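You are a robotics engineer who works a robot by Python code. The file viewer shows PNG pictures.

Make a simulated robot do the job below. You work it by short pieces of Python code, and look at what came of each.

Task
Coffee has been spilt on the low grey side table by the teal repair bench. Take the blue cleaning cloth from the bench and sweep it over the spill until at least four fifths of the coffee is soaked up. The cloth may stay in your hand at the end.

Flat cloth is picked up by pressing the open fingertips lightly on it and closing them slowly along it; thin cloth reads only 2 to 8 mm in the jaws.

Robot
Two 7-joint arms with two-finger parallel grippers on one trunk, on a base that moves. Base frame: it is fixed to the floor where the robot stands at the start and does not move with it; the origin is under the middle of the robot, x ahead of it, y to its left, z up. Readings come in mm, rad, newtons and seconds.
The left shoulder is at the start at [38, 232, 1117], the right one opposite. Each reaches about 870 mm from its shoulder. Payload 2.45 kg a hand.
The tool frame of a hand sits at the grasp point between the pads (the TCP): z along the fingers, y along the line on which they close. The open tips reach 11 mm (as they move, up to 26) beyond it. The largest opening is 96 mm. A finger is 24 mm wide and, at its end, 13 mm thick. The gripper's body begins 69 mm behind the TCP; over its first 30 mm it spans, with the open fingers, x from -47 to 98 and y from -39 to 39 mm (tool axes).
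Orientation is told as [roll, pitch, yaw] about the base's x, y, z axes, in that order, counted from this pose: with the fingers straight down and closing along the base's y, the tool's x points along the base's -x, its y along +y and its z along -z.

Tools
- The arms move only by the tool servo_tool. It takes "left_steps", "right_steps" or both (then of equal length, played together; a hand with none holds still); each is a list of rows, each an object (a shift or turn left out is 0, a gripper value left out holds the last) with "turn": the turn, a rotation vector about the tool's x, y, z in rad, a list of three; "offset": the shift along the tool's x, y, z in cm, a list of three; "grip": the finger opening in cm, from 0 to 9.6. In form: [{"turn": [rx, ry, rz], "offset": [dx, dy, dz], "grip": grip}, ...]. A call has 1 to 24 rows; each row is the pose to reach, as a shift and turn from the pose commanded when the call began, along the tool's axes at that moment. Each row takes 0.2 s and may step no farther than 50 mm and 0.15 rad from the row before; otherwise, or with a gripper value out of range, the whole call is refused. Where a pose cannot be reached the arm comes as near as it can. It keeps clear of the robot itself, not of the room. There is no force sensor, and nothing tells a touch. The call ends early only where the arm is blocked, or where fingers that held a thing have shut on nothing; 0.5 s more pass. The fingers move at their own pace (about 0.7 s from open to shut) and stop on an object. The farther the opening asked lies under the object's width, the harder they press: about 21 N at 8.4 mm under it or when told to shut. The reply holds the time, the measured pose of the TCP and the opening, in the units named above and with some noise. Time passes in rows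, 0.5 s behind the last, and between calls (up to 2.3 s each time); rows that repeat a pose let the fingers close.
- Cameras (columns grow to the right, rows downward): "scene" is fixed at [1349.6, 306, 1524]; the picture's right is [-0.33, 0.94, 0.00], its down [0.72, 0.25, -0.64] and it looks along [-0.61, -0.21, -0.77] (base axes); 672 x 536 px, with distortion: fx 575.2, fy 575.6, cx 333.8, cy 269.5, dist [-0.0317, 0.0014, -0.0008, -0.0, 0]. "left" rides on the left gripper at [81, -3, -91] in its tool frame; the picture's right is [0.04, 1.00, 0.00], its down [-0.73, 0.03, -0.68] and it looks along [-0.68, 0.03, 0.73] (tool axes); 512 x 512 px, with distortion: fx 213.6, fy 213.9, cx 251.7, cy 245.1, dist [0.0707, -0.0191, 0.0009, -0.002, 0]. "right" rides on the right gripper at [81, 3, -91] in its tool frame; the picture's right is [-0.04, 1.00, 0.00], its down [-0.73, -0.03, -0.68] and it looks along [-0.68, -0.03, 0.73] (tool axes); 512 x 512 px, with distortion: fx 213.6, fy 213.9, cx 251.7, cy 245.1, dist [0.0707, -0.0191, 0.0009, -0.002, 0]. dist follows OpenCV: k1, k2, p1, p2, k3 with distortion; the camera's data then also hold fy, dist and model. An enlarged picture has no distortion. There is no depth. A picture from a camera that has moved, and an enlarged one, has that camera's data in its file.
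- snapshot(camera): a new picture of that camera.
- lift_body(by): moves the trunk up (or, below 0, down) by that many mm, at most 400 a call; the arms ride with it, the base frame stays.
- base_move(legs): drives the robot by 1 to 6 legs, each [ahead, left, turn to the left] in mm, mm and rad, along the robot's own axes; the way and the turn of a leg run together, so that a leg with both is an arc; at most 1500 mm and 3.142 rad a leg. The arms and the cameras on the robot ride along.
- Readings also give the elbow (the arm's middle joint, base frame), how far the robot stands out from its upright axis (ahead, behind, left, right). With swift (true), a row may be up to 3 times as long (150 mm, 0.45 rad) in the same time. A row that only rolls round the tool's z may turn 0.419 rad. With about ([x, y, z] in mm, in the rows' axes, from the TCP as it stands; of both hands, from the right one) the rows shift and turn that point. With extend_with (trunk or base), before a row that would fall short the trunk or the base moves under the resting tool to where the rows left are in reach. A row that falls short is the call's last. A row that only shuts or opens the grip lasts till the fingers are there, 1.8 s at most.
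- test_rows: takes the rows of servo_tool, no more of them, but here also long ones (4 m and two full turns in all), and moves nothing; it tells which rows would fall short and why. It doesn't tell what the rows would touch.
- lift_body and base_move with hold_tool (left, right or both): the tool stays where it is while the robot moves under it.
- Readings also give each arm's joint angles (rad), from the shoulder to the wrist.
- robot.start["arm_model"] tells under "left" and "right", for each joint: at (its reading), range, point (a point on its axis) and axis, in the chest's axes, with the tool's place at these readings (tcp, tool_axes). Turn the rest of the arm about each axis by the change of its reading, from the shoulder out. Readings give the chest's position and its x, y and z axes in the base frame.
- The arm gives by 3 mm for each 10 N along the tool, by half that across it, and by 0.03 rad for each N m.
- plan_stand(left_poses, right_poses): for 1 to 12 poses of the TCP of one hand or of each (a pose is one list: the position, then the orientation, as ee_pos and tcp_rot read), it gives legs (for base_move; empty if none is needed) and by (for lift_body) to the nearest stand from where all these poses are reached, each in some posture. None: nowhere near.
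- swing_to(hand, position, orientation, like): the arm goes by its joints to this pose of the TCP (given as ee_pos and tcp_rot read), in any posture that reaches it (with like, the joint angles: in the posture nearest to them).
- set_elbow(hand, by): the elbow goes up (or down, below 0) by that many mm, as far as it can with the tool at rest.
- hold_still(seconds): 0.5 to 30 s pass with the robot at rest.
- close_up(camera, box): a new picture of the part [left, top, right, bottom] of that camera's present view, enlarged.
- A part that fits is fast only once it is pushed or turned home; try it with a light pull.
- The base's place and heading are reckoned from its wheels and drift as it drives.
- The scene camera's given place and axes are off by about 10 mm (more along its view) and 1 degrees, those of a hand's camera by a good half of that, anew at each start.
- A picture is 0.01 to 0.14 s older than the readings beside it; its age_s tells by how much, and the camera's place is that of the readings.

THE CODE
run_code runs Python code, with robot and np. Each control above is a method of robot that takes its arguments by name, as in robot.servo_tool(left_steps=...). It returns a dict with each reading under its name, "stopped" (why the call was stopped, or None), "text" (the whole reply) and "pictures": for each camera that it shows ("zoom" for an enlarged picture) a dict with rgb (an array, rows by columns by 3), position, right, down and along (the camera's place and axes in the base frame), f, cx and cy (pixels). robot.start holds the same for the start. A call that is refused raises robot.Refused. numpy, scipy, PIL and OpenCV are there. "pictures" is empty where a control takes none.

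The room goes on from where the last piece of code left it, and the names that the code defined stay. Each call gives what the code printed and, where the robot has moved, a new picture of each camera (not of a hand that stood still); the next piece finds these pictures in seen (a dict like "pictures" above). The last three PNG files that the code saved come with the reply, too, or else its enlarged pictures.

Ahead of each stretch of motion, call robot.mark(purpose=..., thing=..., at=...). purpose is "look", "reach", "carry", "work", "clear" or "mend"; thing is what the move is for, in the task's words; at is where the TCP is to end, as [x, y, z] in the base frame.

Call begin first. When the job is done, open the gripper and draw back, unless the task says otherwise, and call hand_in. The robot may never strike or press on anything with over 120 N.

Request:
begin()

```text
The code runs in /workdir/runs/start0.
time: 0.0
left_ee_pos: [488.5, 261.2, 886.9]
left_tcp_rot: [0.001, 0.001, -0.001]
left_width: 96.0
left_joint angles: [0.991, 0.747, -0.714, 1.848, 1.169, -2.012, 0.801]
left_elbow: [256.2, 449.2, 970.3]
right_ee_pos: [519.7, -198.4, 971.6]
right_tcp_rot: [-0.001, 0.0, 0.002]
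right_width: 96.0
right_joint angles: [1.367, 0.635, -0.967, 1.703, 1.37, -2.014, 0.949]
right_elbow: [320.1, -414.1, 1049.3]
trunk travel left (down, up): [-286.0, 281.0]
robot x, y, heading: [-0.1, 0.2, -0.003]
stands out: [572.0, 291.0, 533.0, 497.0]
chest position: [22.1, 0.6, 1117.5]
chest axes: [[0.9957, 0.0, -0.0927], [0.0, 1.0, -0.0004], [0.0927, 0.0004, 0.9957]]
at 0 s; pictures: scene, right, left
```

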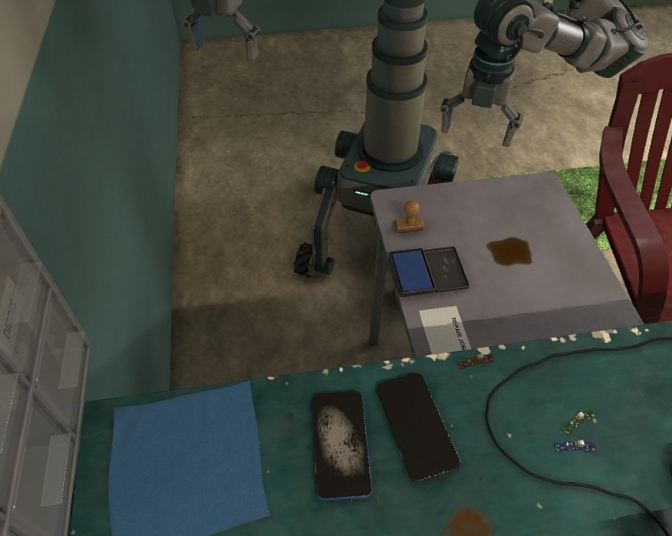

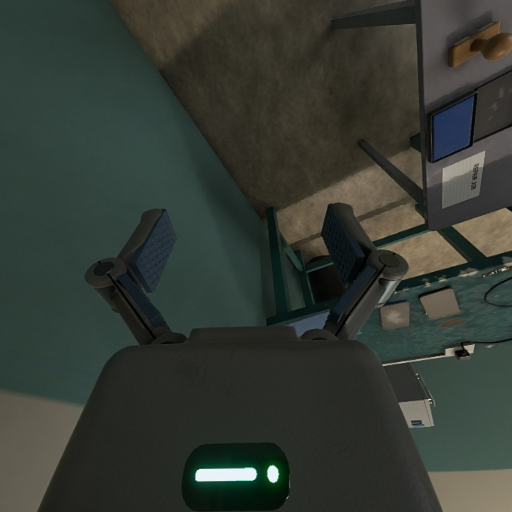

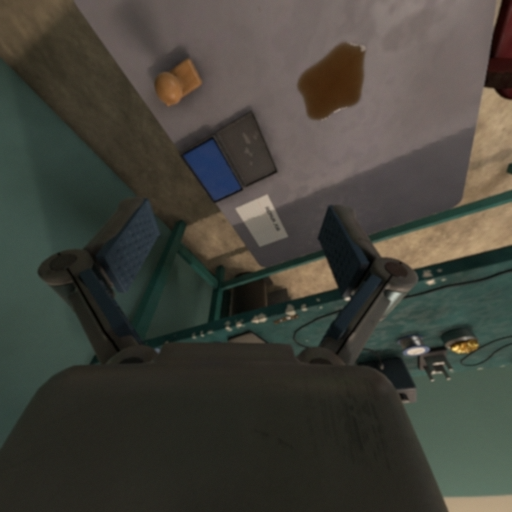

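```python
import numpy as np, cv2
from PIL import Image
s=robot.start
for k,v in s.items():
    if k not in('pictures','text'): print(k,v)
for c,p in s['pictures'].items():
    print(c,{k:(v if k!='rgb' else v.shape) for k,v in p.items()})
    Image.fromarray(p['rgb']).resize((p['rgb'].shape[1]*2,p['rgb'].shape[0]*2),Image.LANCZOS).save(f'start_{c}.png')
```

```text
stopped None
time 0.0
left_ee_pos [488.5, 261.2, 886.9]
left_tcp_rot [0.001, 0.001, -0.001]
left_width 96.0
left_joint angles [0.991, 0.747, -0.714, 1.848, 1.169, -2.012, 0.801]
left_elbow [256.2, 449.2, 970.3]
right_ee_pos [519.7, -198.4, 971.6]
right_tcp_rot [-0.001, 0.0, 0.002]
right_width 96.0
right_joint angles [1.367, 0.635, -0.967, 1.703, 1.37, -2.014, 0.949]
right_elbow [320.1, -414.1, 1049.3]
trunk travel left (down, up) [-286.0, 281.0]
robot x, y, heading [-0.1, 0.2, -0.003]
stands out [572.0, 291.0, 533.0, 497.0]
chest position [22.1, 0.6, 1117.5]
chest axes [[0.9957, 0.0, -0.0927], [0.0, 1.0, -0.0004], [0.0927, 0.0004, 0.9957]]
arm_model {'left': {'at': [0.99117, 0.74648, -0.71436, 1.84865, 1.16955, -2.01306, 0.80058], 'range': [[-1.15192, 2.96706], [-0.40143, 2.56563], [-2.56563, 2.56563], [0.03491, 2.51327], [-2.86234, 2.86234], [-2.00713, 2.00713], [-3.00197, 3.00197]], 'point': [[14.7, 161.0, 1.0], [14.7, 232.0, 1.0], [78.2, 301.9, -40.1], [250.0, 450.5, -124.0], [333.9, 400.5, -83.1], [460.0, 260.7, 21.6], [465.2, 260.8, -33.2]], 'axis': [[0.0, -1.0, -0.0004], [0.5439, -0.0003, 0.8391], [-0.6159, -0.6793, 0.399], [0.0741, -0.5542, -0.8291], [-0.5852, 0.649, -0.4862], [-0.7144, -0.6963, -0.0695], [-0.0962, -0.0007, 0.9954]], 'slides': [False, False, False, False, False, False, False], 'tcp': [479.8, 260.9, -184.1], 'tool_axes': [[-0.9954, -0.0001, -0.0962], [-0.0001, 1.0, 0.0006], [0.0962, 0.0007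, -0.9954]]}, 'right': {'at': [1.36712, 0.636, -0.96726, 1.70414, 1.37026, -2.01359, 0.94998], 'range': [[-1.15192, 2.96706], [-0.40143, 2.56563], [-2.56563, 2.56563], [0.03491, 2.51327], [-2.86234, 2.86234], [-2.00713, 2.00713], [-3.00197, 3.00197]], 'point': [[14.8, -161.8, 0.8], [14.8, -232.8, 0.8], [95.9, -294.0, -15.6], [303.4, -416.5, -39.9], [378.4, -357.2, 5.5], [482.1, -198.8, 108.3], [487.5, -198.8, 53.5]], 'axis': [[0.0, -1.0, -0.0004], [-0.1978, 0.0004, -0.9802], [0.7886, -0.5939, -0.1594], [-0.1676, -0.4569, 0.8736], [0.4816, 0.7352, 0.4769], [0.8096, -0.5816, 0.079], [0.0968, -0.0005, -0.9953]], 'slides': [False, False, False, False, False, False, False], 'tcp': [502.1, -198.9, -97.4], 'tool_axes': [[-0.9953, -0.0002, -0.0968], [-0.0001, 1.0, -0.0005], [0.0968, -0.0005, -0.9953]]}}
scene {'position': array([1349.6,  306. , 1524. ]), 'right': array([-0.3274,  0.9449,  0.    ]), 'down': array([ 0.7234,  0.2506, -0.6433]), 'along': array([-0.6078, -0.2106, -0.7656]), 'f': 575.2, 'cx': 333.8, 'cy': 269.5, 'fy': 575.6, 'dist': array([-0.0317,  0.0014, -0.0008, -0.    ,  0.    ]), 'model': 'radial', 'age_s': 0.025, 'rgb': (536, 672, 3)}
right {'position': array([ 438. , -195.2, 1062.1]), 'right': array([ 0.039 ,  0.9992, -0.0018]), 'down': array([ 0.7335, -0.0274,  0.6791]), 'along': array([ 0.6786, -0.0278, -0.734 ]), 'f': 213.6, 'cx': 251.7, 'cy': 245.1, 'fy': 213.9, 'dist': array([ 0.0707, -0.0191,  0.0009, -0.002 ,  0.    ]), 'model': 'radial', 'age_s': 0.037, 'rgb': (512, 512, 3)}
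left {'position': array([406.9, 258.1, 977.8]), 'right': array([-3.940e-02,  9.992e-01,  5.000e-04]), 'down': array([0.7352, 0.0286, 0.6773]), 'along': array([ 0.6767,  0.027 , -0.7357]), 'f': 213.6, 'cx': 251.7, 'cy': 245.1, 'fy': 213.9, 'dist': array([ 0.0707, -0.0191,  0.0009, -0.002 ,  0.    ]), 'model': 'radial', 'age_s': 0.024, 'rgb': (512, 512, 3)}
at 0 s; pictures: start_scene.png, start_right.png, start_left.png
```

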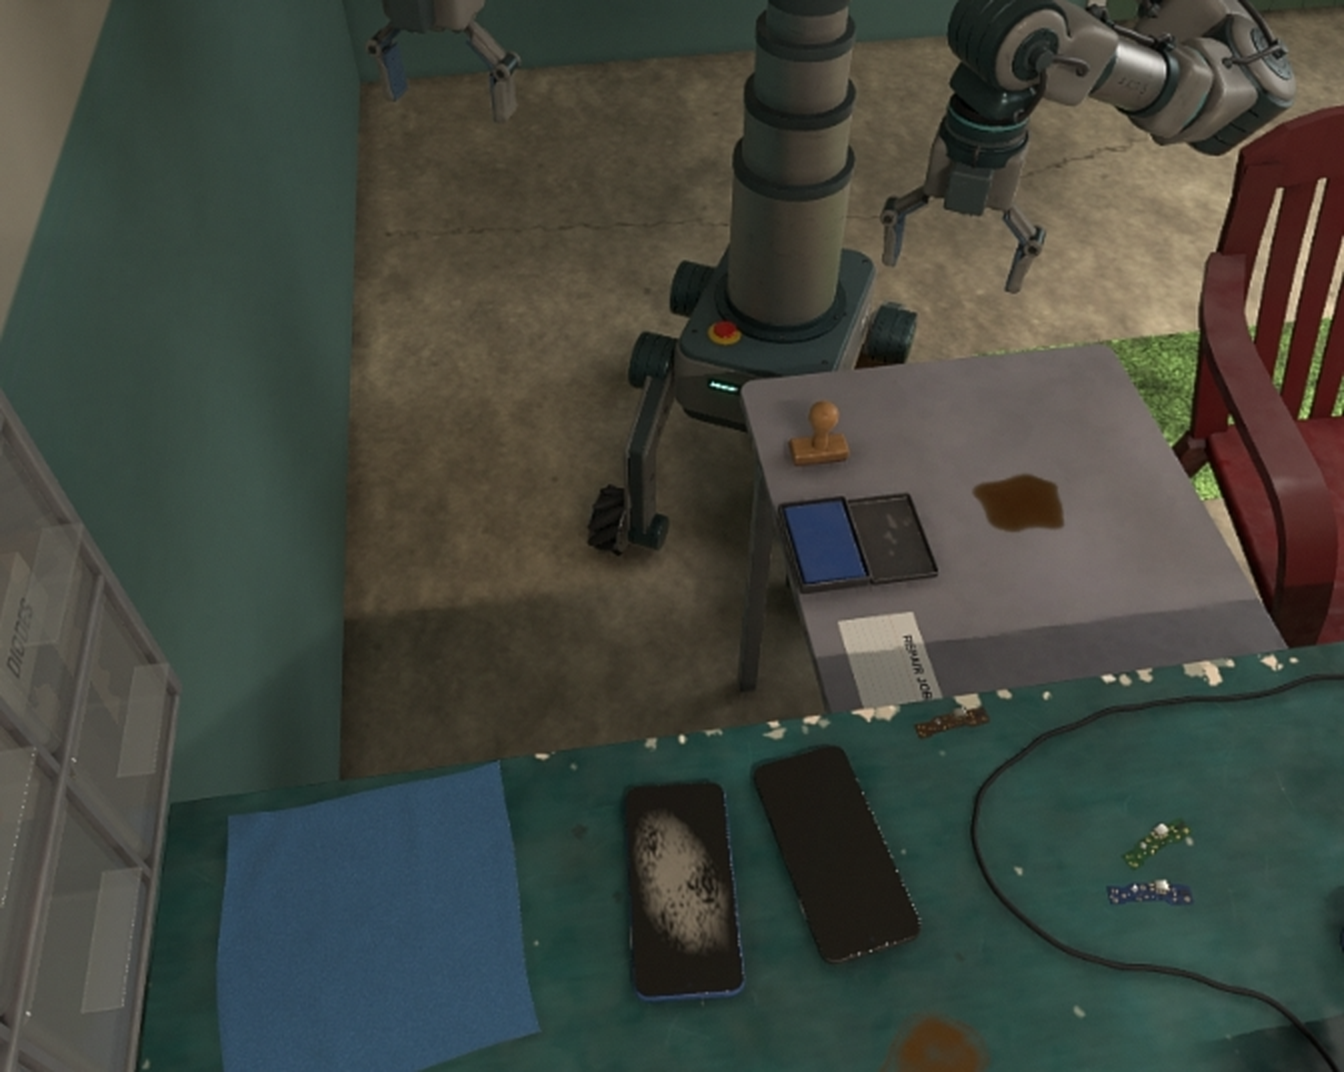

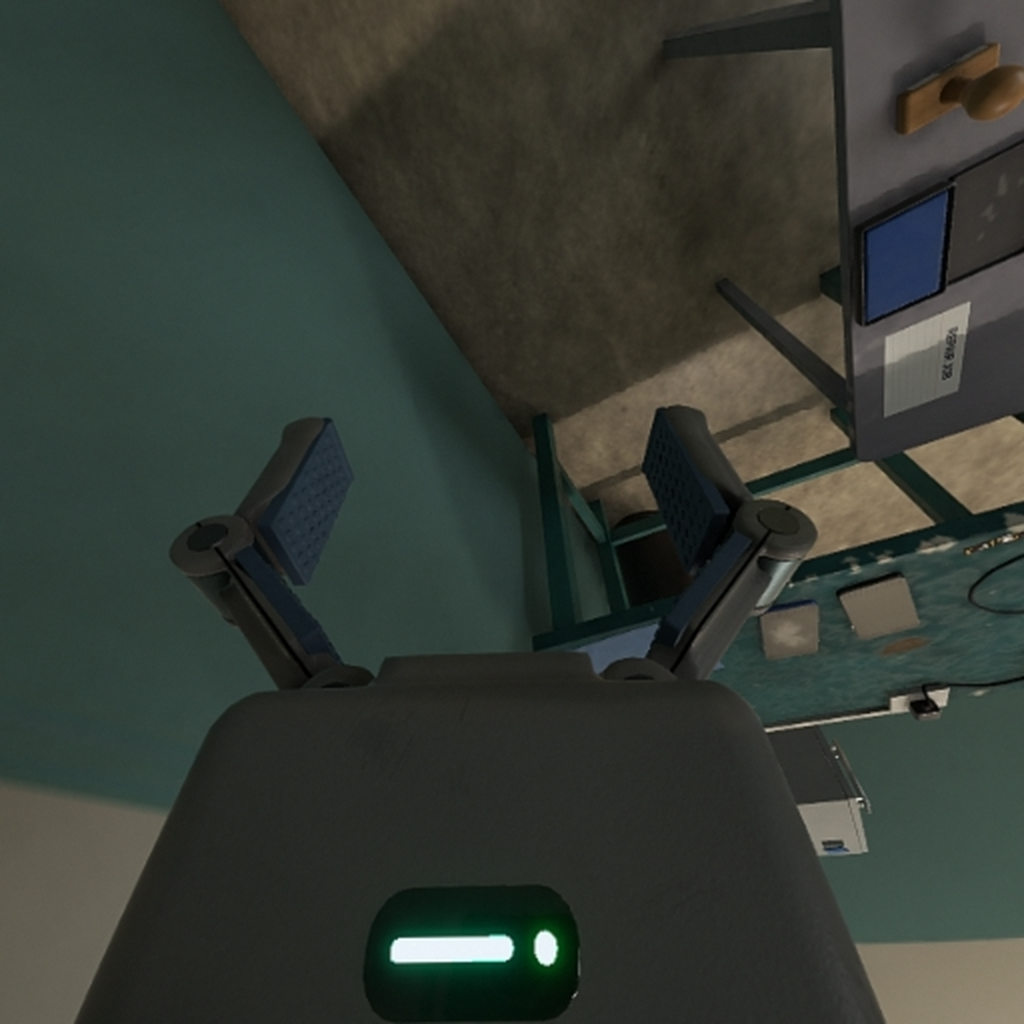

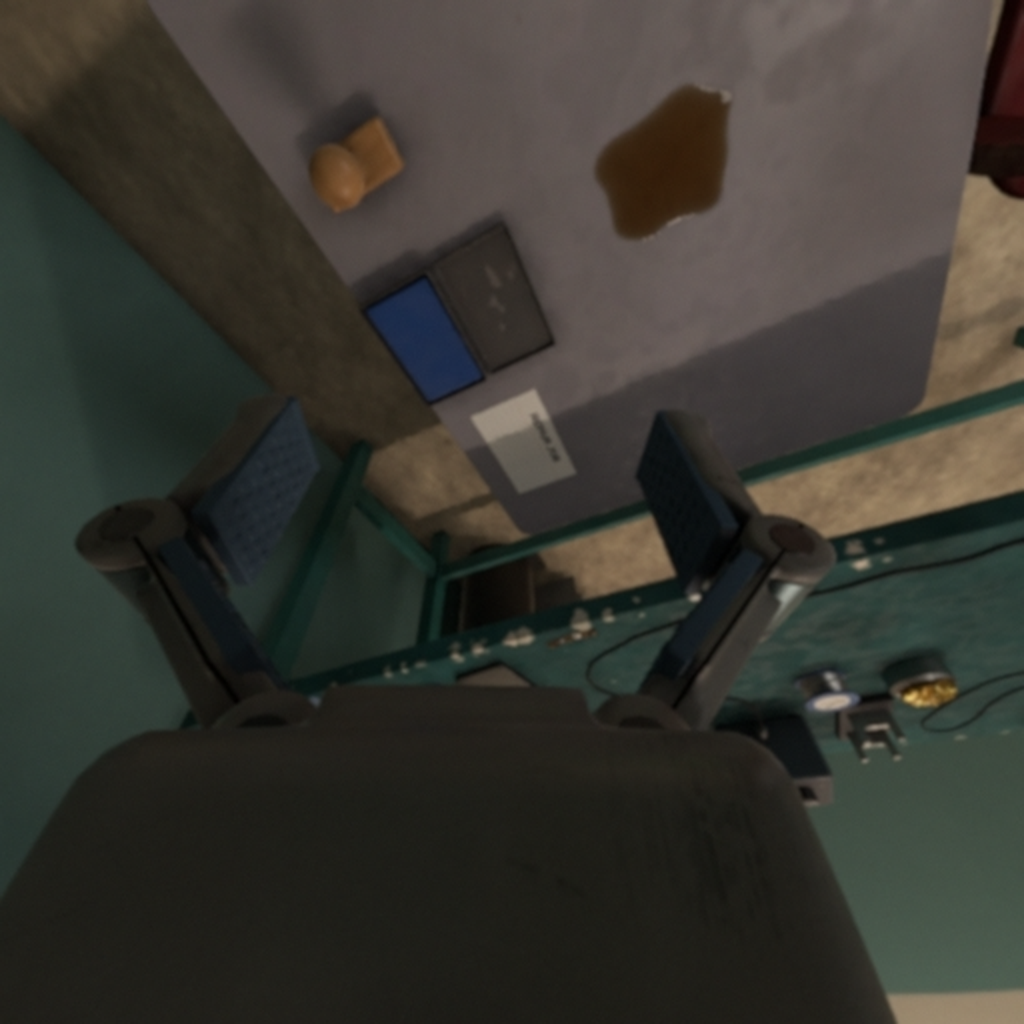

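```python
def ray(p,uv):
    K=np.array([[p['f'],0,p['cx']],[0,p.get('fy',p['f']),p['cy']],[0,0,1]])
    d=p.get('dist',None)
    d=np.zeros(5) if d is None else np.array(d,float)
    n=cv2.undistortPointsIter(np.array([[uv]],float),K,d,None,None,(3,100,1e-9))[0,0]
    v=n[0]*np.array(p['right'])+n[1]*np.array(p['down'])+np.array(p['along'])
    return np.array(p['position'],float),v/np.linalg.norm(v)
def tri(obs):
    A=np.zeros((3,3));b=np.zeros(3);rs=[]
    for p,uv in obs:
        o,v=ray(p,uv);M=np.eye(3)-np.outer(v,v);A+=M;b+=M@o;rs.append((o,M))
    X=np.linalg.solve(A,b)
    return X.round(1),[round(float(np.linalg.norm(M@(X-o))),1) for o,M in rs]
def onz(p,uv,z):
    o,v=ray(p,uv);return (o+v*(z-o[2])/v[2]).round(1)
def proj(p,X):
    K=np.array([[p['f'],0,p['cx']],[0,p.get('fy',p['f']),p['cy']],[0,0,1]])
    d=p.get('dist',None)
    d=np.zeros(5) if d is None else np.array(d,float)
    R=np.array([p['right'],p['down'],p['along']]);Y=(np.atleast_2d(X)-p['position'])@R.T
    return cv2.projectPoints(Y.astype(float),np.zeros(3),np.zeros(3),K,d)[0][:,0]
S,Rr,L=[s['pictures'][c] for c in('scene','right','left')]
h=lambda x,y:((x+.5)/2-.5,(y+.5)/2-.5)
pts={'stampknob':[(S,h(824,414)),(Rr,h(997,92)),(L,h(337,176))],
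'padc1':[(S,h(780,502)),(Rr,h(857,228)),(L,h(364,311))],
'padc2':[(S,h(804,588)),(Rr,h(862,325)),(L,h(431,405))],
'padc3':[(S,h(937,574)),(L,h(553,343))],
'card1':[(S,h(838,621)),(Rr,h(885,337)),(L,h(471,417))],
'card2':[(S,h(913,613)),(Rr,h(971,303)),(L,h(535,390))],
'card3':[(Rr,h(884,417)),(L,h(520,493))],
'card4':[(Rr,h(959,390)),(L,h(576,473))],
'tabfar':[(Rr,h(860,459)),(L,h(527,533))],
'ph1a':[(S,h(628,788)),(Rr,h(759,612))],
'ph1b':[(S,h(720,785)),(Rr,h(818,604))],
'ph1c':[(S,h(742,991)),(Rr,h(817,652))],
'ph1d':[(S,h(637,995)),(Rr,h(766,659))],
'ph2a':[(S,h(755,768)),(Rr,h(838,595)),(L,h(456,679))],
'ph2b':[(S,h(841,746)),(Rr,h(903,576)),(L,h(502,665))],
'ph2c':[(S,h(919,933)),(Rr,h(919,624))],
'ph2d':[(S,h(830,961)),(Rr,h(860,639))],
'pcb':[(S,h(952,722)),(Rr,h(996,543)),(L,h(572,637))],
'stain':[(S,h(940,1055)),(Rr,h(905,647))],
}
for k,o in pts.items(): print(k,tri(o))
for c,b in [('scene',[80,350,300,536]),('right',[250,260,480,380]),('scene',[360,160,660,380])]:
    r=robot.close_up(camera=c,box=b)
    print({k:(v if k!='rgb' else v.shape) for k,v in r['pictures']['zoom'].items()})
```

```text
stampknob (array([451.9, 158.7, 651.4]), [17.5, 17.4, 0.9])
padc1 (array([546. , 140.6, 601.8]), [16.5, 17.6, 5.8])
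padc2 (array([640.2, 192.7, 595.8]), [14.0, 14.0, 2.0])
padc3 (array([570.7, 318.5, 599.7]), [9.0, 9.0])
card1 (array([660.4, 233.6, 584.2]), [14.6, 13.7, 1.8])
card2 (array([627.1, 301.6, 583.5]), [16.3, 14.1, 2.7])
card3 (array([785.5, 294. , 566.3]), [2.4, 2.4])
card4 (array([749.4, 362.2, 565.7]), [2.1, 2.1])
tabfar (array([864.9, 308.8, 560.7]), [5.5, 5.5])
ph1a (array([970.9, 135.6, 737.9]), [6.8, 6.8])
ph1b (array([948.2, 200.8, 740.7]), [7.4, 7.4])
ph1c (array([1087.7,  261. ,  735.2]), [6.9, 6.9])
ph1d (array([1112.2,  195.2,  734.2]), [6.0, 6.0])
ph2a (array([929.2, 220.2, 743.4]), [10.0, 11.1, 3.3])
ph2b (array([890.7, 276.1, 743.7]), [11.5, 11.5, 3.5])
ph2c (array([1010.9,  365.2,  733.9]), [8.9, 8.9])
ph2d (array([1050.7,  309.5,  734.2]), [10.5, 10.5])
pcb (array([839.9, 352. , 736.7]), [14.1, 12.9, 3.1])
stain (array([1086.1,  393.9,  728.4]), [10.4, 10.4])
{'position': array([1349.6,  306. , 1524. ]), 'right': array([-0.3274,  0.9449,  0.    ]), 'down': array([ 0.7234,  0.2506, -0.6433]), 'along': array([-0.6078, -0.2106, -0.7656]), 'f': 1630.0, 'cx': 748.5, 'cy': -228.4, 'age_s': 0.025, 'rgb': (538, 672, 3)}
{'position': array([ 438. , -195.2, 1062.1]), 'right': array([ 0.039 ,  0.9992, -0.0018]), 'down': array([ 0.7335, -0.0274,  0.6791]), 'along': array([ 0.6786, -0.0278, -0.734 ]), 'f': 497.8, 'cx': 3.8, 'cy': 86.5, 'age_s': 0.037, 'rgb': (512, 512, 3)}
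{'position': array([1349.6,  306. , 1524. ]), 'right': array([-0.3274,  0.9449,  0.    ]), 'down': array([ 0.7234,  0.2506, -0.6433]), 'along': array([-0.6078, -0.2106, -0.7656]), 'f': 1271.6, 'cx': -57.9, 'cy': 267.0, 'age_s': 0.025, 'rgb': (538, 672, 3)}
at 0 s; pictures: 002_zoom.png, 003_zoom.png, 004_zoom.png
```

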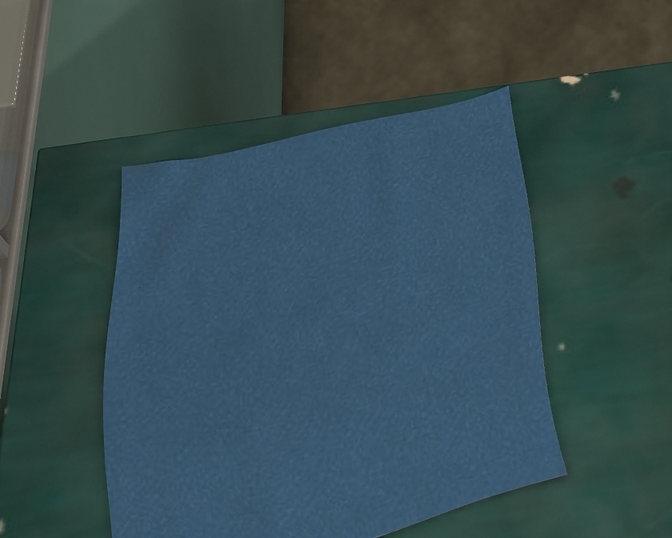

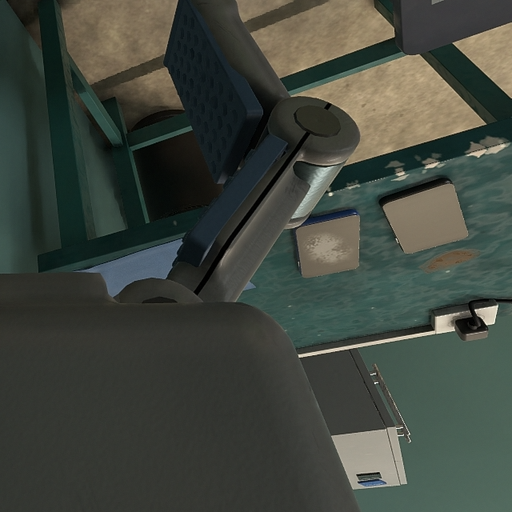

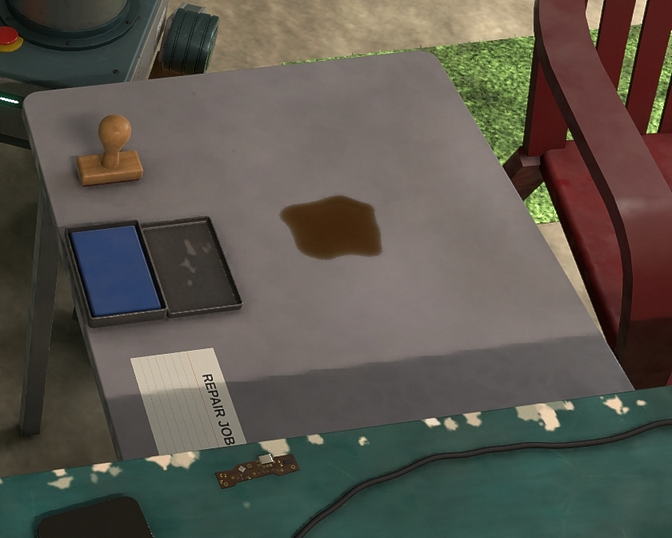

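```python
Z={}
def cu(name,c,b):
    r=robot.close_up(camera=c,box=b);p=r['pictures']['zoom'];p['cam']=c
    p['rd']={k:r[k] for k in r if k not in('pictures','text')}
    Z[name]=p;return p
p=cu('s_l','scene',[420,60,540,156]);print(p['rd'].keys())
cu('s_r','scene',[170,0,282,90])
cu('s_pad','scene',[365,190,545,334])
```

```text
dict_keys(['stopped', '5.53 times; it has an f, cx and cy of its own'])
at 0 s; pictures: 005_zoom.png, 006_zoom.png, 007_zoom.png
```

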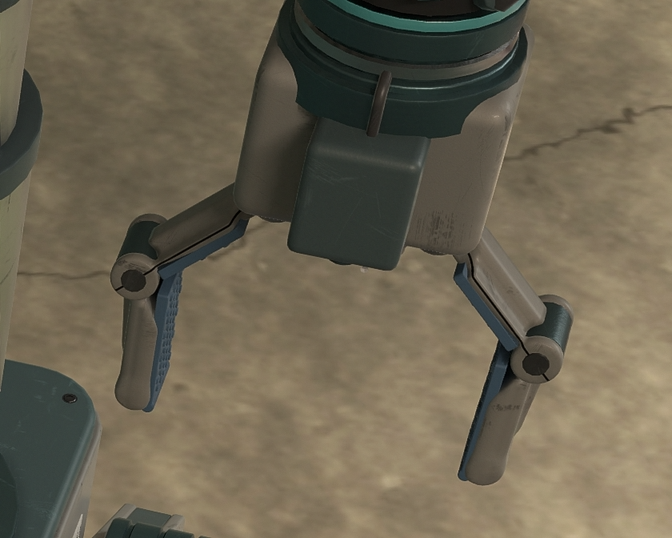

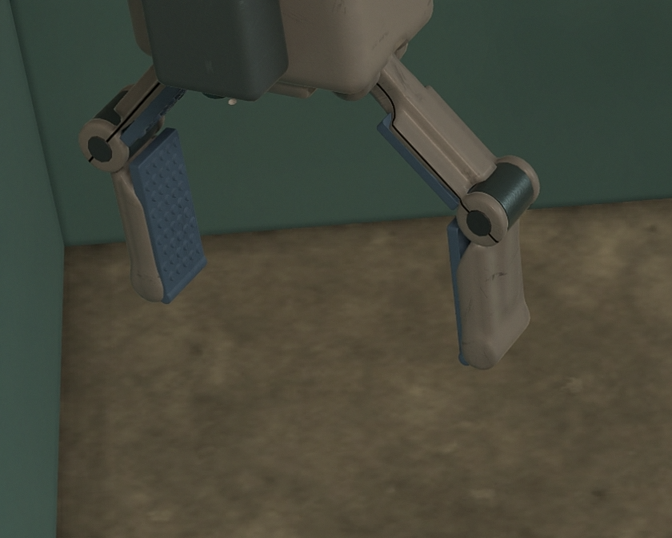

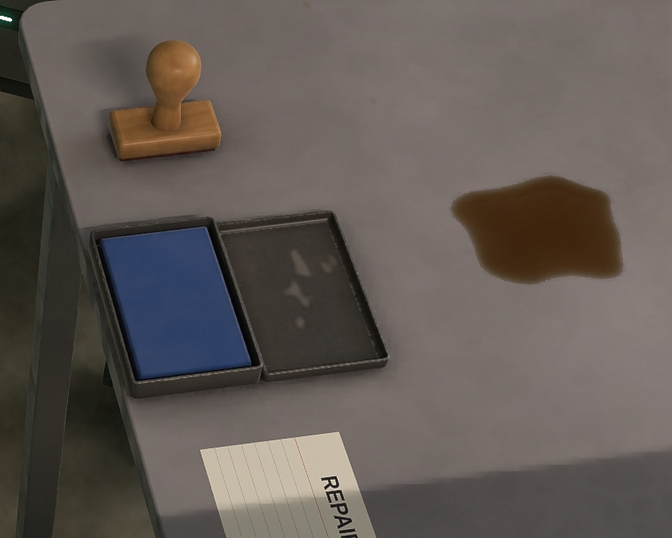

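```python
cu('r_pad','right',[372,80,512,220])
cu('l_pad','left',[160,100,320,260])
cu('l_spill','left',[280,25,390,135])
```

```text
at 0 s; pictures: 008_zoom.png, 009_zoom.png, 010_zoom.png
```

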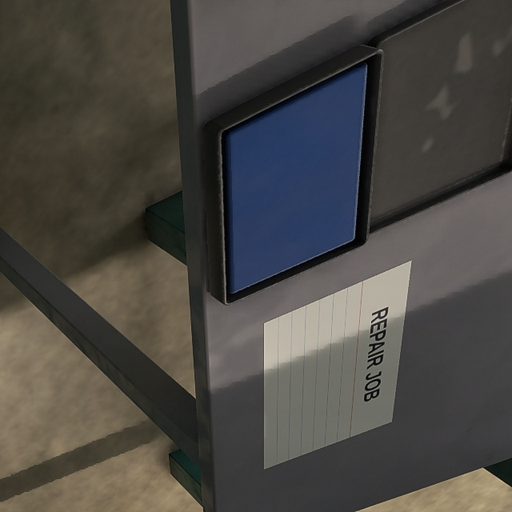

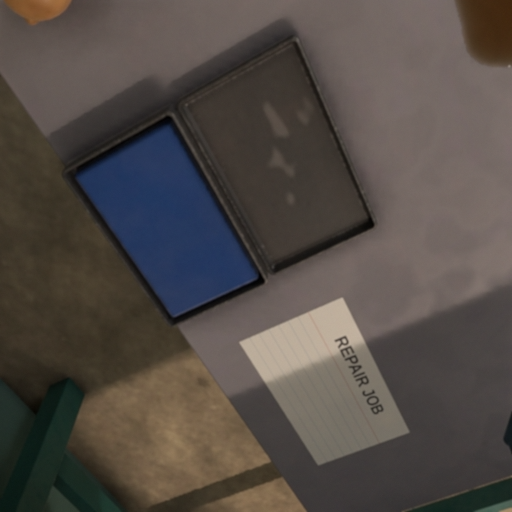

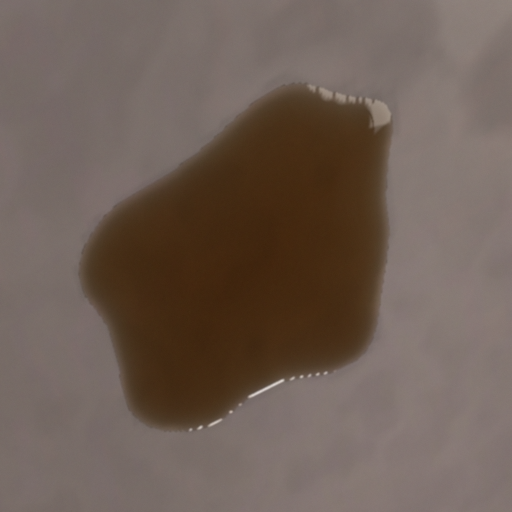

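```python
cu('r_b','right',[372,230,512,370])
cu('l_b','left',[185,255,325,395])
cu('s_b','scene',[295,330,535,522])
```

```text
at 0 s; pictures: 011_zoom.png, 012_zoom.png, 013_zoom.png
```

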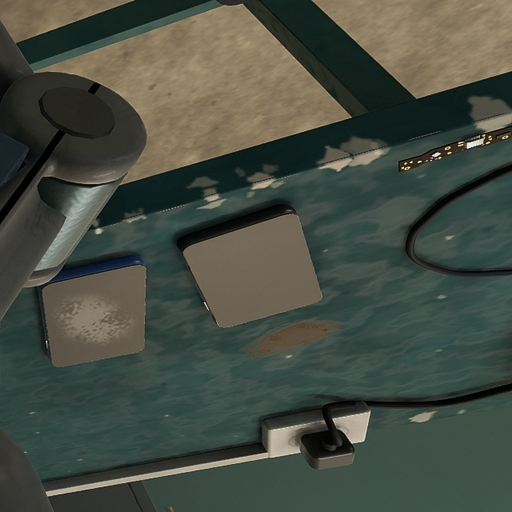

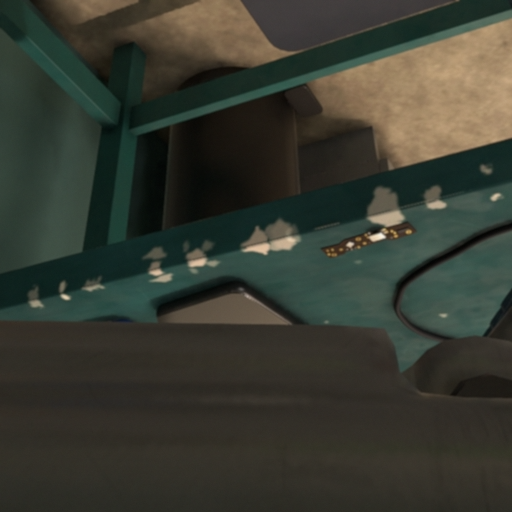

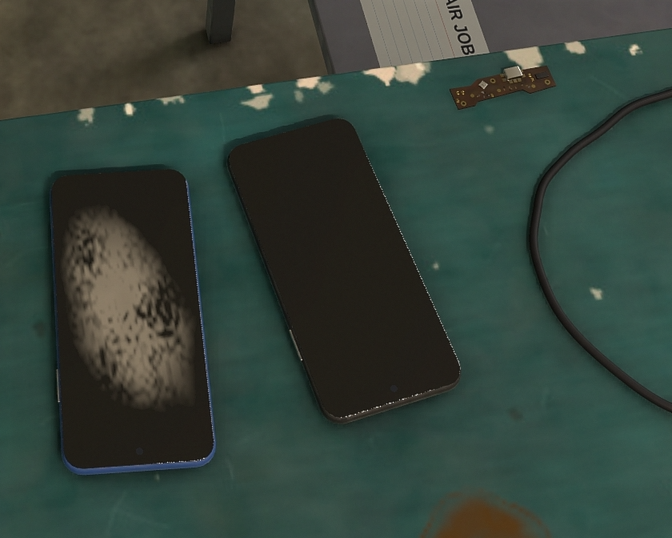

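```python
a=cu('r_f1','right',[70,190,200,320]);b=cu('r_f2','right',[295,185,425,315])
c=cu('l_f1','left',[30,180,170,320]);d=cu('l_f2','left',[295,185,425,315])
Image.fromarray(np.hstack([a['rgb'],b['rgb']])).save('rf.png')
Image.fromarray(np.hstack([c['rgb'],d['rgb']])).save('lf.png')
cu('s_cl','scene',[80,350,300,536]);e=cu('r_cl','right',[255,280,375,400])
Image.fromarray(e['rgb']).save('rcl.png')
```

```text
at 0 s; pictures: rf.png, lf.png, rcl.png
```

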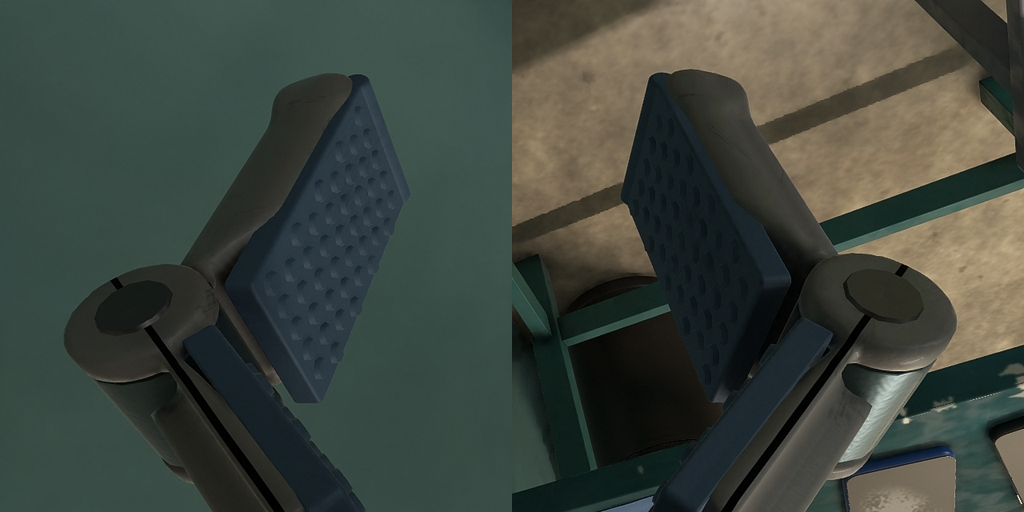

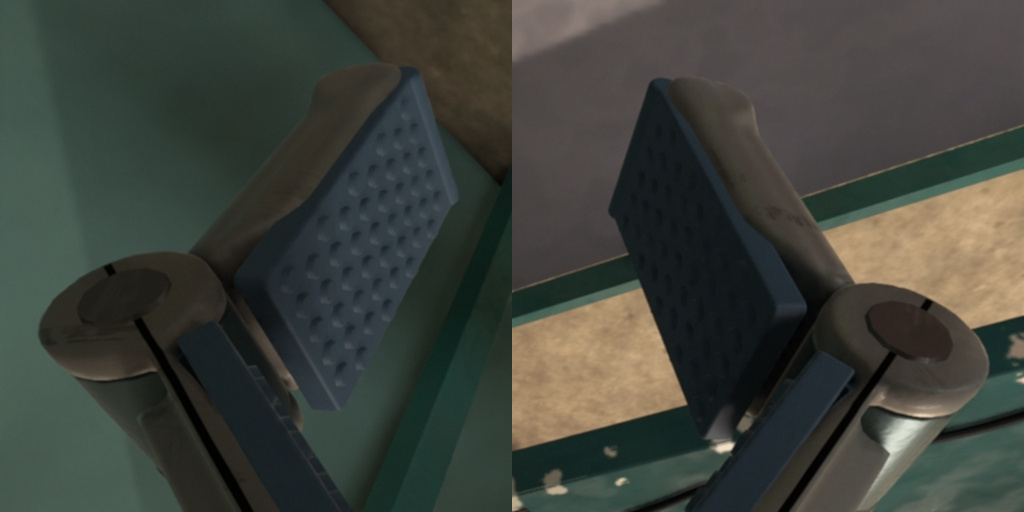

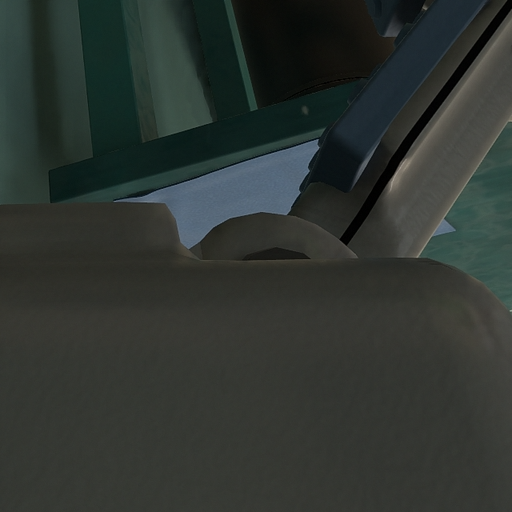

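```python
from scipy.spatial.transform import Rotation as Ro
from scipy.optimize import least_squares
R0=np.diag([-1.,1,-1])
def toolR(rpy): return Ro.from_euler('xyz',rpy).as_matrix()@R0
def rpy_of(R): return Ro.from_matrix(R@R0.T).as_euler('xyz')
for p in Z.values(): p['rd']=s
def camR(p):
    M=np.array([p['right'],p['down'],p['along']]).T
    u,_,vt=np.linalg.svd(M);return u@vt
CAM=['scene','left','right']
def corr(p,cal):
    d=cal[p['cam']];R=camR(p);q=dict(p)
    q['position']=np.array(p['position'])+R@d[:3]
    R2=R@Ro.from_rotvec(d[3:]).as_matrix()
    q['right'],q['down'],q['along']=R2.T
    return q
feat={ # name:(plane,[(pic,uv)])
'card1':('t',[('s_pad',(200.5,449.5)),('r_pad',(263.5,323)),('l_pad',(239.5,342))]),
'card2':('t',[('s_pad',(339,432)),('r_pad',(411.5,260.5)),('l_pad',(342.5,297))]),
'card3':('t',[('r_pad',(264,469)),('l_pad',(318,464.5))]),
'card4':('t',[('r_pad',(391.5,421.5)),('l_pad',(409.5,432))]),
'p1':('p',[('s_pad',(101,239)),('r_pad',(228,133)),('l_pad',(76,176))]),
'p2':('p',[('s_pad',(206,227)),('r_pad',(367,65)),('l_pad',(169,120))]),
'p3':('p',[('s_pad',(251,364)),('r_pad',(355,239)),('l_pad',(260,277))]),
'p4':('p',[('s_pad',(141,376)),('r_pad',(233,294)),('l_pad',(173,317))]),
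'lid':(None,[('s_pad',(300,322)),('r_pad',(427,145)),('l_pad',(291,198))]),
'c1':('b',[('s_b',(597,293)),('r_b',(449,237)),('l_b',(443,315))]),
'c2':('b',[('s_b',(436,265)),('r_b',(333,263)),('l_b',(326,322))]),
'c3':('b',[('s_b',(489,129)),('r_b',(432,177)),('l_b',(358,262))]),
'c4':('b',[('s_b',(257,102)),('r_b',(210,206)),('l_b',(161,279))]),
'c5':('b',[('s_b',(634,49)),('l_b',(496,197))]),
'usb':(None,[('s_b',(513,72)),('r_b',(475,144)),('l_b',(377,237))]),
'bcorner':('b',[('s_cl',(38,150)),('r_cl',(49,199))]),
'clA':(None,[('s_cl',(122,167)),('r_cl',(113,201))]),
'clC':(None,[('s_cl',(567,474)),('r_cl',(456,231))]),
}
# gripper points: (pic,hand,kind,sx,sy,uv)
gp=[('s_l','left','h',-1,-1,(133,280)),('s_l','left','h',-1,1,(535,363)),('s_r','right','h',-1,-1,(99,148)),('s_r','right','h',-1,1,(479,222)),
('s_l','left','t',-1,-1,(152,411)),('s_l','left','t',-1,1,(459,479)),('s_r','right','t',-1,-1,(168,303)),('s_r','right','t',1,-1,(207,265)),('s_r','right','t',-1,1,(460,363)),
('r_f1','right','h',1,-1,(134,307)),('r_f2','right','h',1,1,(884-512,295)),('l_f1','left','h',1,-1,(123,296)),('l_f2','left','h',1,1,(910-512,331)),
('r_f1','right','t',1,-1,(365,76)),('r_f1','right','t',-1,-1,(410,195)),('r_f2','right','t',1,1,(653-512,75)),('r_f2','right','t',-1,1,(622-512,198)),
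('l_f1','left','t',1,-1,(417,69)),('l_f1','left','t',-1,-1,(459,199)),('l_f2','left','t',1,1,(653-512,81)),('l_f2','left','t',-1,1,(609-512,211)),
('r_f1','right','b',-1,-1,(322,401)),('r_f2','right','b',-1,1,(707-512,401)),('l_f1','left','b',-1,-1,(340,409)),('l_f2','left','b',-1,1,(703-512,439))]
def solve(verbose=True):
    names=list(feat);planes=sorted({feat[n][0] for n in names if feat[n][0]})
    X0=np.array([tri([(Z[a],uv) for a,uv in feat[n][1]])[0] for n in names])
    z0=[np.mean([X0[i,2] for i,n in enumerate(names) if feat[n][0]==pl]) for pl in planes]
    x0=np.r_[np.zeros(18),[14,60,-35,11,48,11,-28],z0,X0.ravel()]
    def un(x):
        return {c:x[6*i:6*i+6] for i,c in enumerate(CAM)},x[18:25],dict(zip(planes,x[25:25+len(planes)])),x[25+len(planes):].reshape(-1,3)
    def res(x,det=False):
        cal,g,zs,X=un(x);r=[];out=[]
        used={a for n in names for a,_ in feat[n][1]}|{t[0] for t in gp}
        C={a:corr(Z[a],cal) for a in used}
        for c in CAM:
            k=1 if c=='scene' else .6
            r+=list(cal[c][:3]/(np.array([8,8,15])*k))+list(cal[c][3:]/(0.014*k))
        r+=[(g[3]-11)/1.5,(g[4]-48)/.5,(g[5]-10.5)/1.]
        for i,n in enumerate(names):
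            pl,ob=feat[n]
            if pl: r.append((X[i,2]-zs[pl])/.3)
            for a,uv in ob:
                e=proj(C[a],X[i])[0]-uv;r+=list(e/max(1.,C[a]['f']*0.0012));out.append((n,a,e.round(1)))
        for a,hd,k,sx,sy,uv in gp:
            t={'h':[g[0]*sx,g[1]*sy,g[2]],'t':[g[3]*sx,g[4]*sy,g[5]],'b':[g[3]*sx,g[4]*sy,g[6]]}[k]
            rd=Z[a]['rd'];P=np.array(rd[hd+'_ee_pos'])+toolR(rd[hd+'_tcp_rot'])@t
            e=proj(C[a],P)[0]-uv;r+=list(e/3.);out.append((hd+k,a,e.round(1)))
        return out if det else np.array(r)
    o=least_squares(res,x0,x_scale='jac',loss='soft_l1')
    cal,g,zs,X=un(o.x);sd=np.sqrt(np.diag(np.linalg.inv(o.jac.T@o.jac)))
    print({c:v.round(4) for c,v in cal.items()},g.round(1),zs,sd[25:25+len(planes)],o.cost)
    if verbose:
        for n,x in zip(names,X):print(n,x.round(1))
        print([e for e in res(o.x,True) if np.abs(e[2]).max()>2.5])
    return cal,zs,dict(zip(names,X))
np.set_printoptions(suppress=True,linewidth=150)
cal,zs,XX=solve()
```

```text
{'scene': array([ 1.391 ,  2.0795, 17.6475, -0.0179, -0.0086, -0.0094]), 'left': array([ 6.2309,  6.2082,  5.5326,  0.0039,  0.0028, -0.0004]), 'right': array([ 1.5638,  4.8691, -7.1935, -0.0053,  0.0079, -0.0001])} [ 13.1  61.  -36.1  11.8  48.8  10.7 -31.9] {'b': np.float64(738.1228396216103), 'p': np.float64(591.5828930989887), 't': np.float64(578.0105504516572)} [1.7651997  1.43905903 1.6279481 ] 53.08085528407654
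card1 [672.6 240.6 578. ]
card2 [636.1 307.4 578. ]
card3 [783.7 301.3 578. ]
card4 [747.4 368.1 578. ]
p1 [560.2 152.7 591.6]
p2 [531.  205.9 591.6]
p3 [617.4 253.8 591.5]
p4 [646.8 199.8 591.7]
lid [572.3 271.4 580.8]
c1 [950.5 425.1 737.9]
c2 [963.5 346.2 738.3]
c3 [876.7 356.5 738.3]
c4 [904.4 232.4 738.1]
c5 [799.9 422.8 738.2]
usb [840.5 361.4 741.5]
bcorner [1109.9 -166.8  738. ]
clA [1104.5 -119.4  739.3]
clC [1164.3  153.6  739.7]
[('p2', 'l_pad', array([0. , 2.7])), ('c2', 'r_b', array([ -5.5, -11.6])), ('c3', 'r_b', array([-8.5, -0.4])), ('bcorner', 'r_cl', array([0.2, 5.3])), ('rightt', 'r_f2', array([ 2.2, -3. ])), ('leftt', 'l_f1', array([-2.9, -4.4])), ('leftt', 'l_f2', array([ 2.9, -1. ])), ('rightb', 'r_f1', array([7.3, 1. ])), ('rightb', 'r_f2', array([-5.3,  1.4])), ('leftb', 'l_f1', array([9.2, 1.6])), ('leftb', 'l_f2', array([-10. ,   0.9]))]
at 0 s; pictures: none, as the robot has not moved
```

```python
feat['c2']=('b',[('s_b',(436,265)),('l_b',(326,322))]);feat['c3']=('b',[('s_b',(489,129)),('l_b',(358,262))])
gp=[t for t in gp if t[2]!='b'];feat.pop('bcorner')
cal,zs,XX=solve()
for c,p in s['pictures'].items(): p['cam']=c
Sc,Rc,Lc=[corr(p,cal) for p in (S,Rr,L)]
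zb,zt=zs['b'],zs['t']
C=corr(Z['s_cl'],cal)
print('cloth',[onz(C,uv,zb+1) for uv in[(122,167),(509,86),(567,474),(111,537),(380,537)]],'corner',onz(C,(38,150),zb))
print('bench edge',onz(Sc,(671,322),zb))
print('table',[onz(Sc,h(*uv),zt) for uv in[(738,381),(1112,345),(1285,645),(830,708)]],[onz(Lc,h(*uv),zt) for uv in[(524,537),(922,412)]])
print('wall floor',[onz(Sc,h(*uv),0) for uv in[(360,84),(341,778),(750,52)]],[onz(Rc,h(*uv),0) for uv in[(220,0),(525,440)]])
print('leg',onz(Sc,h(747,690),0),onz(Rc,h(665,48),0),onz(Rc,h(720,284),0),'bench leg',onz(Rc,h(540,415),0))
print('robot wheels',onz(Sc,h(608,550),0),onz(Sc,h(608,520),45),onz(Sc,h(650,360),75),onz(Sc,h(890,335),75))
print('chair arm',tri([(Sc,h(1290,600)),(Lc,h(975,150))]))
def topview(p,z,x0,x1,y0,y1,sc=1.):
    xs=np.arange(x1,x0,-1/sc);ys=np.arange(y1,y0,-1/sc)
    G=np.stack(np.meshgrid(xs,ys,indexing='ij'),-1);P=np.c_[G.reshape(-1,2),np.full(G.shape[0]*G.shape[1],z)]
    R=np.array([p['right'],p['down'],p['along']]);Y=(P-p['position'])@R.T
    x=Y[:,0]/Y[:,2];y=Y[:,1]/Y[:,2];r2=x*x+y*y
    d=p.get('dist',None);d=np.zeros(5) if d is None else d
    k=1+d[0]*r2+d[1]*r2**2
    u=p['f']*(x*k+2*d[2]*x*y+d[3]*(r2+2*x*x))+p['cx'];v=p.get('fy',p['f'])*(y*k+d[2]*(r2+2*y*y)+2*d[3]*x*y)+p['cy']
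    bad=(Y[:,2]<1)|(r2>3.2);u[bad]=-9
    return cv2.remap(p['rgb'],u.reshape(G.shape[:2]).astype('f4'),v.reshape(G.shape[:2]).astype('f4'),cv2.INTER_LINEAR)
def grid(im,x0,x1,y0,y1,sc,st=100):
    im=im.copy()
    for x in range(int(np.ceil(x0/st))*st,x1,st):
        r=int((x1-x)*sc);cv2.line(im,(0,r),(im.shape[1],r),(255,255,0),1);cv2.putText(im,str(x),(2,r-2),0,.4,(255,255,255))
    for y in range(int(np.ceil(y0/st))*st,y1,st):
        c=int((y1-y)*sc);cv2.line(im,(c,0),(c,im.shape[0]),(255,255,0),1);cv2.putText(im,str(y),(c+2,12),0,.4,(255,255,255))
    return im
B=(0,1400,-400,900,.6)
Image.fromarray(np.hstack([grid(topview(Sc,zb,*B),*B),grid(topview(Sc,zt,*B),*B)])).save('top.png')
```

```text
Traceback (most recent call last):
  File "code8", line 4, in <module>
    cal,zs,XX=solve()
              ~~~~~^^
  File "code7", line 71, in solve
    cal,g,zs,X=un(o.x);sd=np.sqrt(np.diag(np.linalg.inv(o.jac.T@o.jac)))
                                          ~~~~~~~~~~~~~^^^^^^^^^^^^^^^
numpy.linalg.LinAlgError: Singular matrix
at 0 s; pictures: none, as the robot has not moved
```

```python
def solve(verbose=True):
    names=list(feat);planes=sorted({feat[n][0] for n in names if feat[n][0]})
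    X0=np.array([tri([(Z[a],uv) for a,uv in feat[n][1]])[0] for n in names])
    z0=[np.mean([X0[i,2] for i,n in enumerate(names) if feat[n][0]==pl]) for pl in planes]
    x0=np.r_[np.zeros(18),[14,60,-35,11,48,11,-28],z0,X0.ravel()]
    def un(x):
        return {c:x[6*i:6*i+6] for i,c in enumerate(CAM)},x[18:25],dict(zip(planes,x[25:25+len(planes)])),x[25+len(planes):].reshape(-1,3)
    def res(x,det=False):
        cal,g,zs,X=un(x);r=[];out=[]
        used={a for n in names for a,_ in feat[n][1]}|{t[0] for t in gp}
        C={a:corr(Z[a],cal) for a in used}
        for c in CAM:
            k=1 if c=='scene' else .6
            r+=list(cal[c][:3]/(np.array([8,8,15])*k))+list(cal[c][3:]/(0.014*k))
        r+=[(g[3]-11)/1.5,(g[4]-48)/.5,(g[5]-10.5)/1.,(g[6]+28)/10]
        for i,n in enumerate(names):
            pl,ob=feat[n]
            if pl: r.append((X[i,2]-zs[pl])/.3)
            for a,uv in ob:
                e=proj(C[a],X[i])[0]-uv;r+=list(e/max(1.,C[a]['f']*0.0012));out.append((n,a,e.round(1)))
        for a,hd,k,sx,sy,uv in gp:
            t={'h':[g[0]*sx,g[1]*sy,g[2]],'t':[g[3]*sx,g[4]*sy,g[5]],'b':[g[3]*sx,g[4]*sy,g[6]]}[k]
            rd=Z[a]['rd'];P=np.array(rd[hd+'_ee_pos'])+toolR(rd[hd+'_tcp_rot'])@t
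            e=proj(C[a],P)[0]-uv;r+=list(e/3.);out.append((hd+k,a,e.round(1)))
        return out if det else np.array(r)
    o=least_squares(res,x0,x_scale='jac',loss='soft_l1')
    cal,g,zs,X=un(o.x);sd=np.sqrt(np.diag(np.linalg.pinv(o.jac.T@o.jac)))
    print({c:v.round(4) for c,v in cal.items()},g.round(1),zs,sd[25:25+len(planes)],o.cost)
    if verbose:
        for n,x in zip(names,X):print(n,x.round(1))
    print([e for e in res(o.x,True) if np.abs(e[2]).max()>2.5])
    return cal,zs,dict(zip(names,X))
cal,zs,XX=solve()
for c,p in s['pictures'].items(): p['cam']=c
Sc,Rc,Lc=[corr(p,cal) for p in (S,Rr,L)]
zb,zt=zs['b'],zs['t']
C=corr(Z['s_cl'],cal)
print('cloth',[onz(C,uv,zb+1) for uv in[(122,167),(509,86),(567,474),(111,537),(380,537)]],'corner',onz(C,(38,150),zb))
print('bench edge',onz(Sc,(671,322),zb))
print('table',[onz(Sc,h(*uv),zt) for uv in[(738,381),(1112,345),(1285,645),(830,708)]],[onz(Lc,h(*uv),zt) for uv in[(524,537),(922,412)]])
print('wall floor',[onz(Sc,h(*uv),0) for uv in[(360,84),(341,778),(750,52)]],[onz(Rc,h(*uv),0) for uv in[(220,0),(525,440)]])
print('leg',onz(Sc,h(747,690),0),onz(Rc,h(665,48),0),onz(Rc,h(720,284),0),'bench leg',onz(Rc,h(540,415),0))
print('robot wheels',onz(Sc,h(608,550),0),onz(Sc,h(608,520),45),onz(Sc,h(650,360),75),onz(Sc,h(890,335),75))
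print('chair arm',tri([(Sc,h(1290,600)),(Lc,h(975,150))]))
def topview(p,z,x0,x1,y0,y1,sc=1.):
    xs=np.arange(x1,x0,-1/sc);ys=np.arange(y1,y0,-1/sc)
    G=np.stack(np.meshgrid(xs,ys,indexing='ij'),-1);P=np.c_[G.reshape(-1,2),np.full(G.shape[0]*G.shape[1],z)]
    R=np.array([p['right'],p['down'],p['along']]);Y=(P-p['position'])@R.T
    x=Y[:,0]/Y[:,2];y=Y[:,1]/Y[:,2];r2=x*x+y*y
    d=p.get('dist',None);d=np.zeros(5) if d is None else d
    k=1+d[0]*r2+d[1]*r2**2
    u=p['f']*(x*k+2*d[2]*x*y+d[3]*(r2+2*x*x))+p['cx'];v=p.get('fy',p['f'])*(y*k+d[2]*(r2+2*y*y)+2*d[3]*x*y)+p['cy']
    bad=(Y[:,2]<1)|(r2>3.2);u[bad]=-9
    return cv2.remap(p['rgb'],u.reshape(G.shape[:2]).astype('f4'),v.reshape(G.shape[:2]).astype('f4'),cv2.INTER_LINEAR)
def grid(im,x0,x1,y0,y1,sc,st=100):
    im=im.copy()
    for x in range(int(np.ceil(x0/st))*st,x1,st):
        r=int((x1-x)*sc);cv2.line(im,(0,r),(im.shape[1],r),(255,255,0),1);cv2.putText(im,str(x),(2,r-2),0,.4,(255,255,255))
    for y in range(int(np.ceil(y0/st))*st,y1,st):
        c=int((y1-y)*sc);cv2.line(im,(c,0),(c,im.shape[0]),(255,255,0),1);cv2.putText(im,str(y),(c+2,12),0,.4,(255,255,255))
    return im
B=(0,1400,-400,900,.6)
Image.fromarray(np.hstack([grid(topview(Sc,zb,*B),*B),grid(topview(Sc,zt,*B),*B)])).save('top.png')
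```

```text
{'scene': array([ 0.3659,  5.1335, 18.6286, -0.0148, -0.0074, -0.01  ]), 'left': array([6.2268, 5.8766, 5.4791, 0.0025, 0.0029, 0.0006]), 'right': array([ 1.3654,  4.7056, -7.1876, -0.005 ,  0.0091,  0.0014])} [ 13.3  61.  -36.1  12.1  48.5  10.6 -28. ] {'b': np.float64(738.5284173901034), 'p': np.float64(592.5977319279676), 't': np.float64(579.3613292315816)} [1.75684947 1.46239384 1.6236642 ] 11.933706652275584
card1 [672.2 240.7 579.3]
card2 [635.8 307.5 579.4]
card3 [783.1 301.3 579.4]
card4 [747.  368.  579.4]
p1 [560.  153.1 592.6]
p2 [530.8 206.2 592.6]
p3 [617.1 254.  592.5]
p4 [646.5 200.  592.7]
lid [572.1 271.6 582.1]
c1 [950.5 425.1 738.4]
c2 [964.  345.5 738.5]
c3 [877.6 355.8 738.5]
c4 [904.4 232.5 738.5]
c5 [800.2 422.7 738.6]
usb [840.3 361.4 742.3]
clA [1104.3 -118.9  739. ]
clC [1164.2  153.9  740.1]
[]
cloth [array([1104.5, -118.7,  739.5]), array([996.3,  46.2, 739.5]), array([1164.2,  153.6,  739.5]), array([1256.3,  -24. ,  739.5]), array([1216.2,   87.1,  739.5])] corner [1110.7 -164.9  738.5]
bench edge [670.7 643.3 738.5]
table [array([377.6,  43.9, 579.4]), array([161.6, 451.7, 579.4]), array([551.3, 659.8, 579.4]), array([769.7, 258.3, 579.4])] [array([866. , 312.5, 579.4]), array([650.7, 713.7, 579.4])]
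wall floor [array([ -940.3, -1342.1,     0. ]), array([ 767. , -406.6,    0. ]), array([-1423.3,  -465.4,     0. ])] [array([ 344.7, -637. ,    0. ]), array([1225.6, -149. ,    0. ])]
leg [424.2 102.3   0. ] [418.   88.9   0. ] [798.9 304.3   0. ] bench leg [1136.9 -104.9    0. ]
robot wheels [ 241.8 -198.8    0. ] [ 215.3 -207.4   45. ] [-145.5 -266.7   75. ] [-364.7  133.5   75. ]
chair arm (array([439.6, 678. , 508.9]), [13.4, 13.4])
at 0 s; pictures: top.png
```

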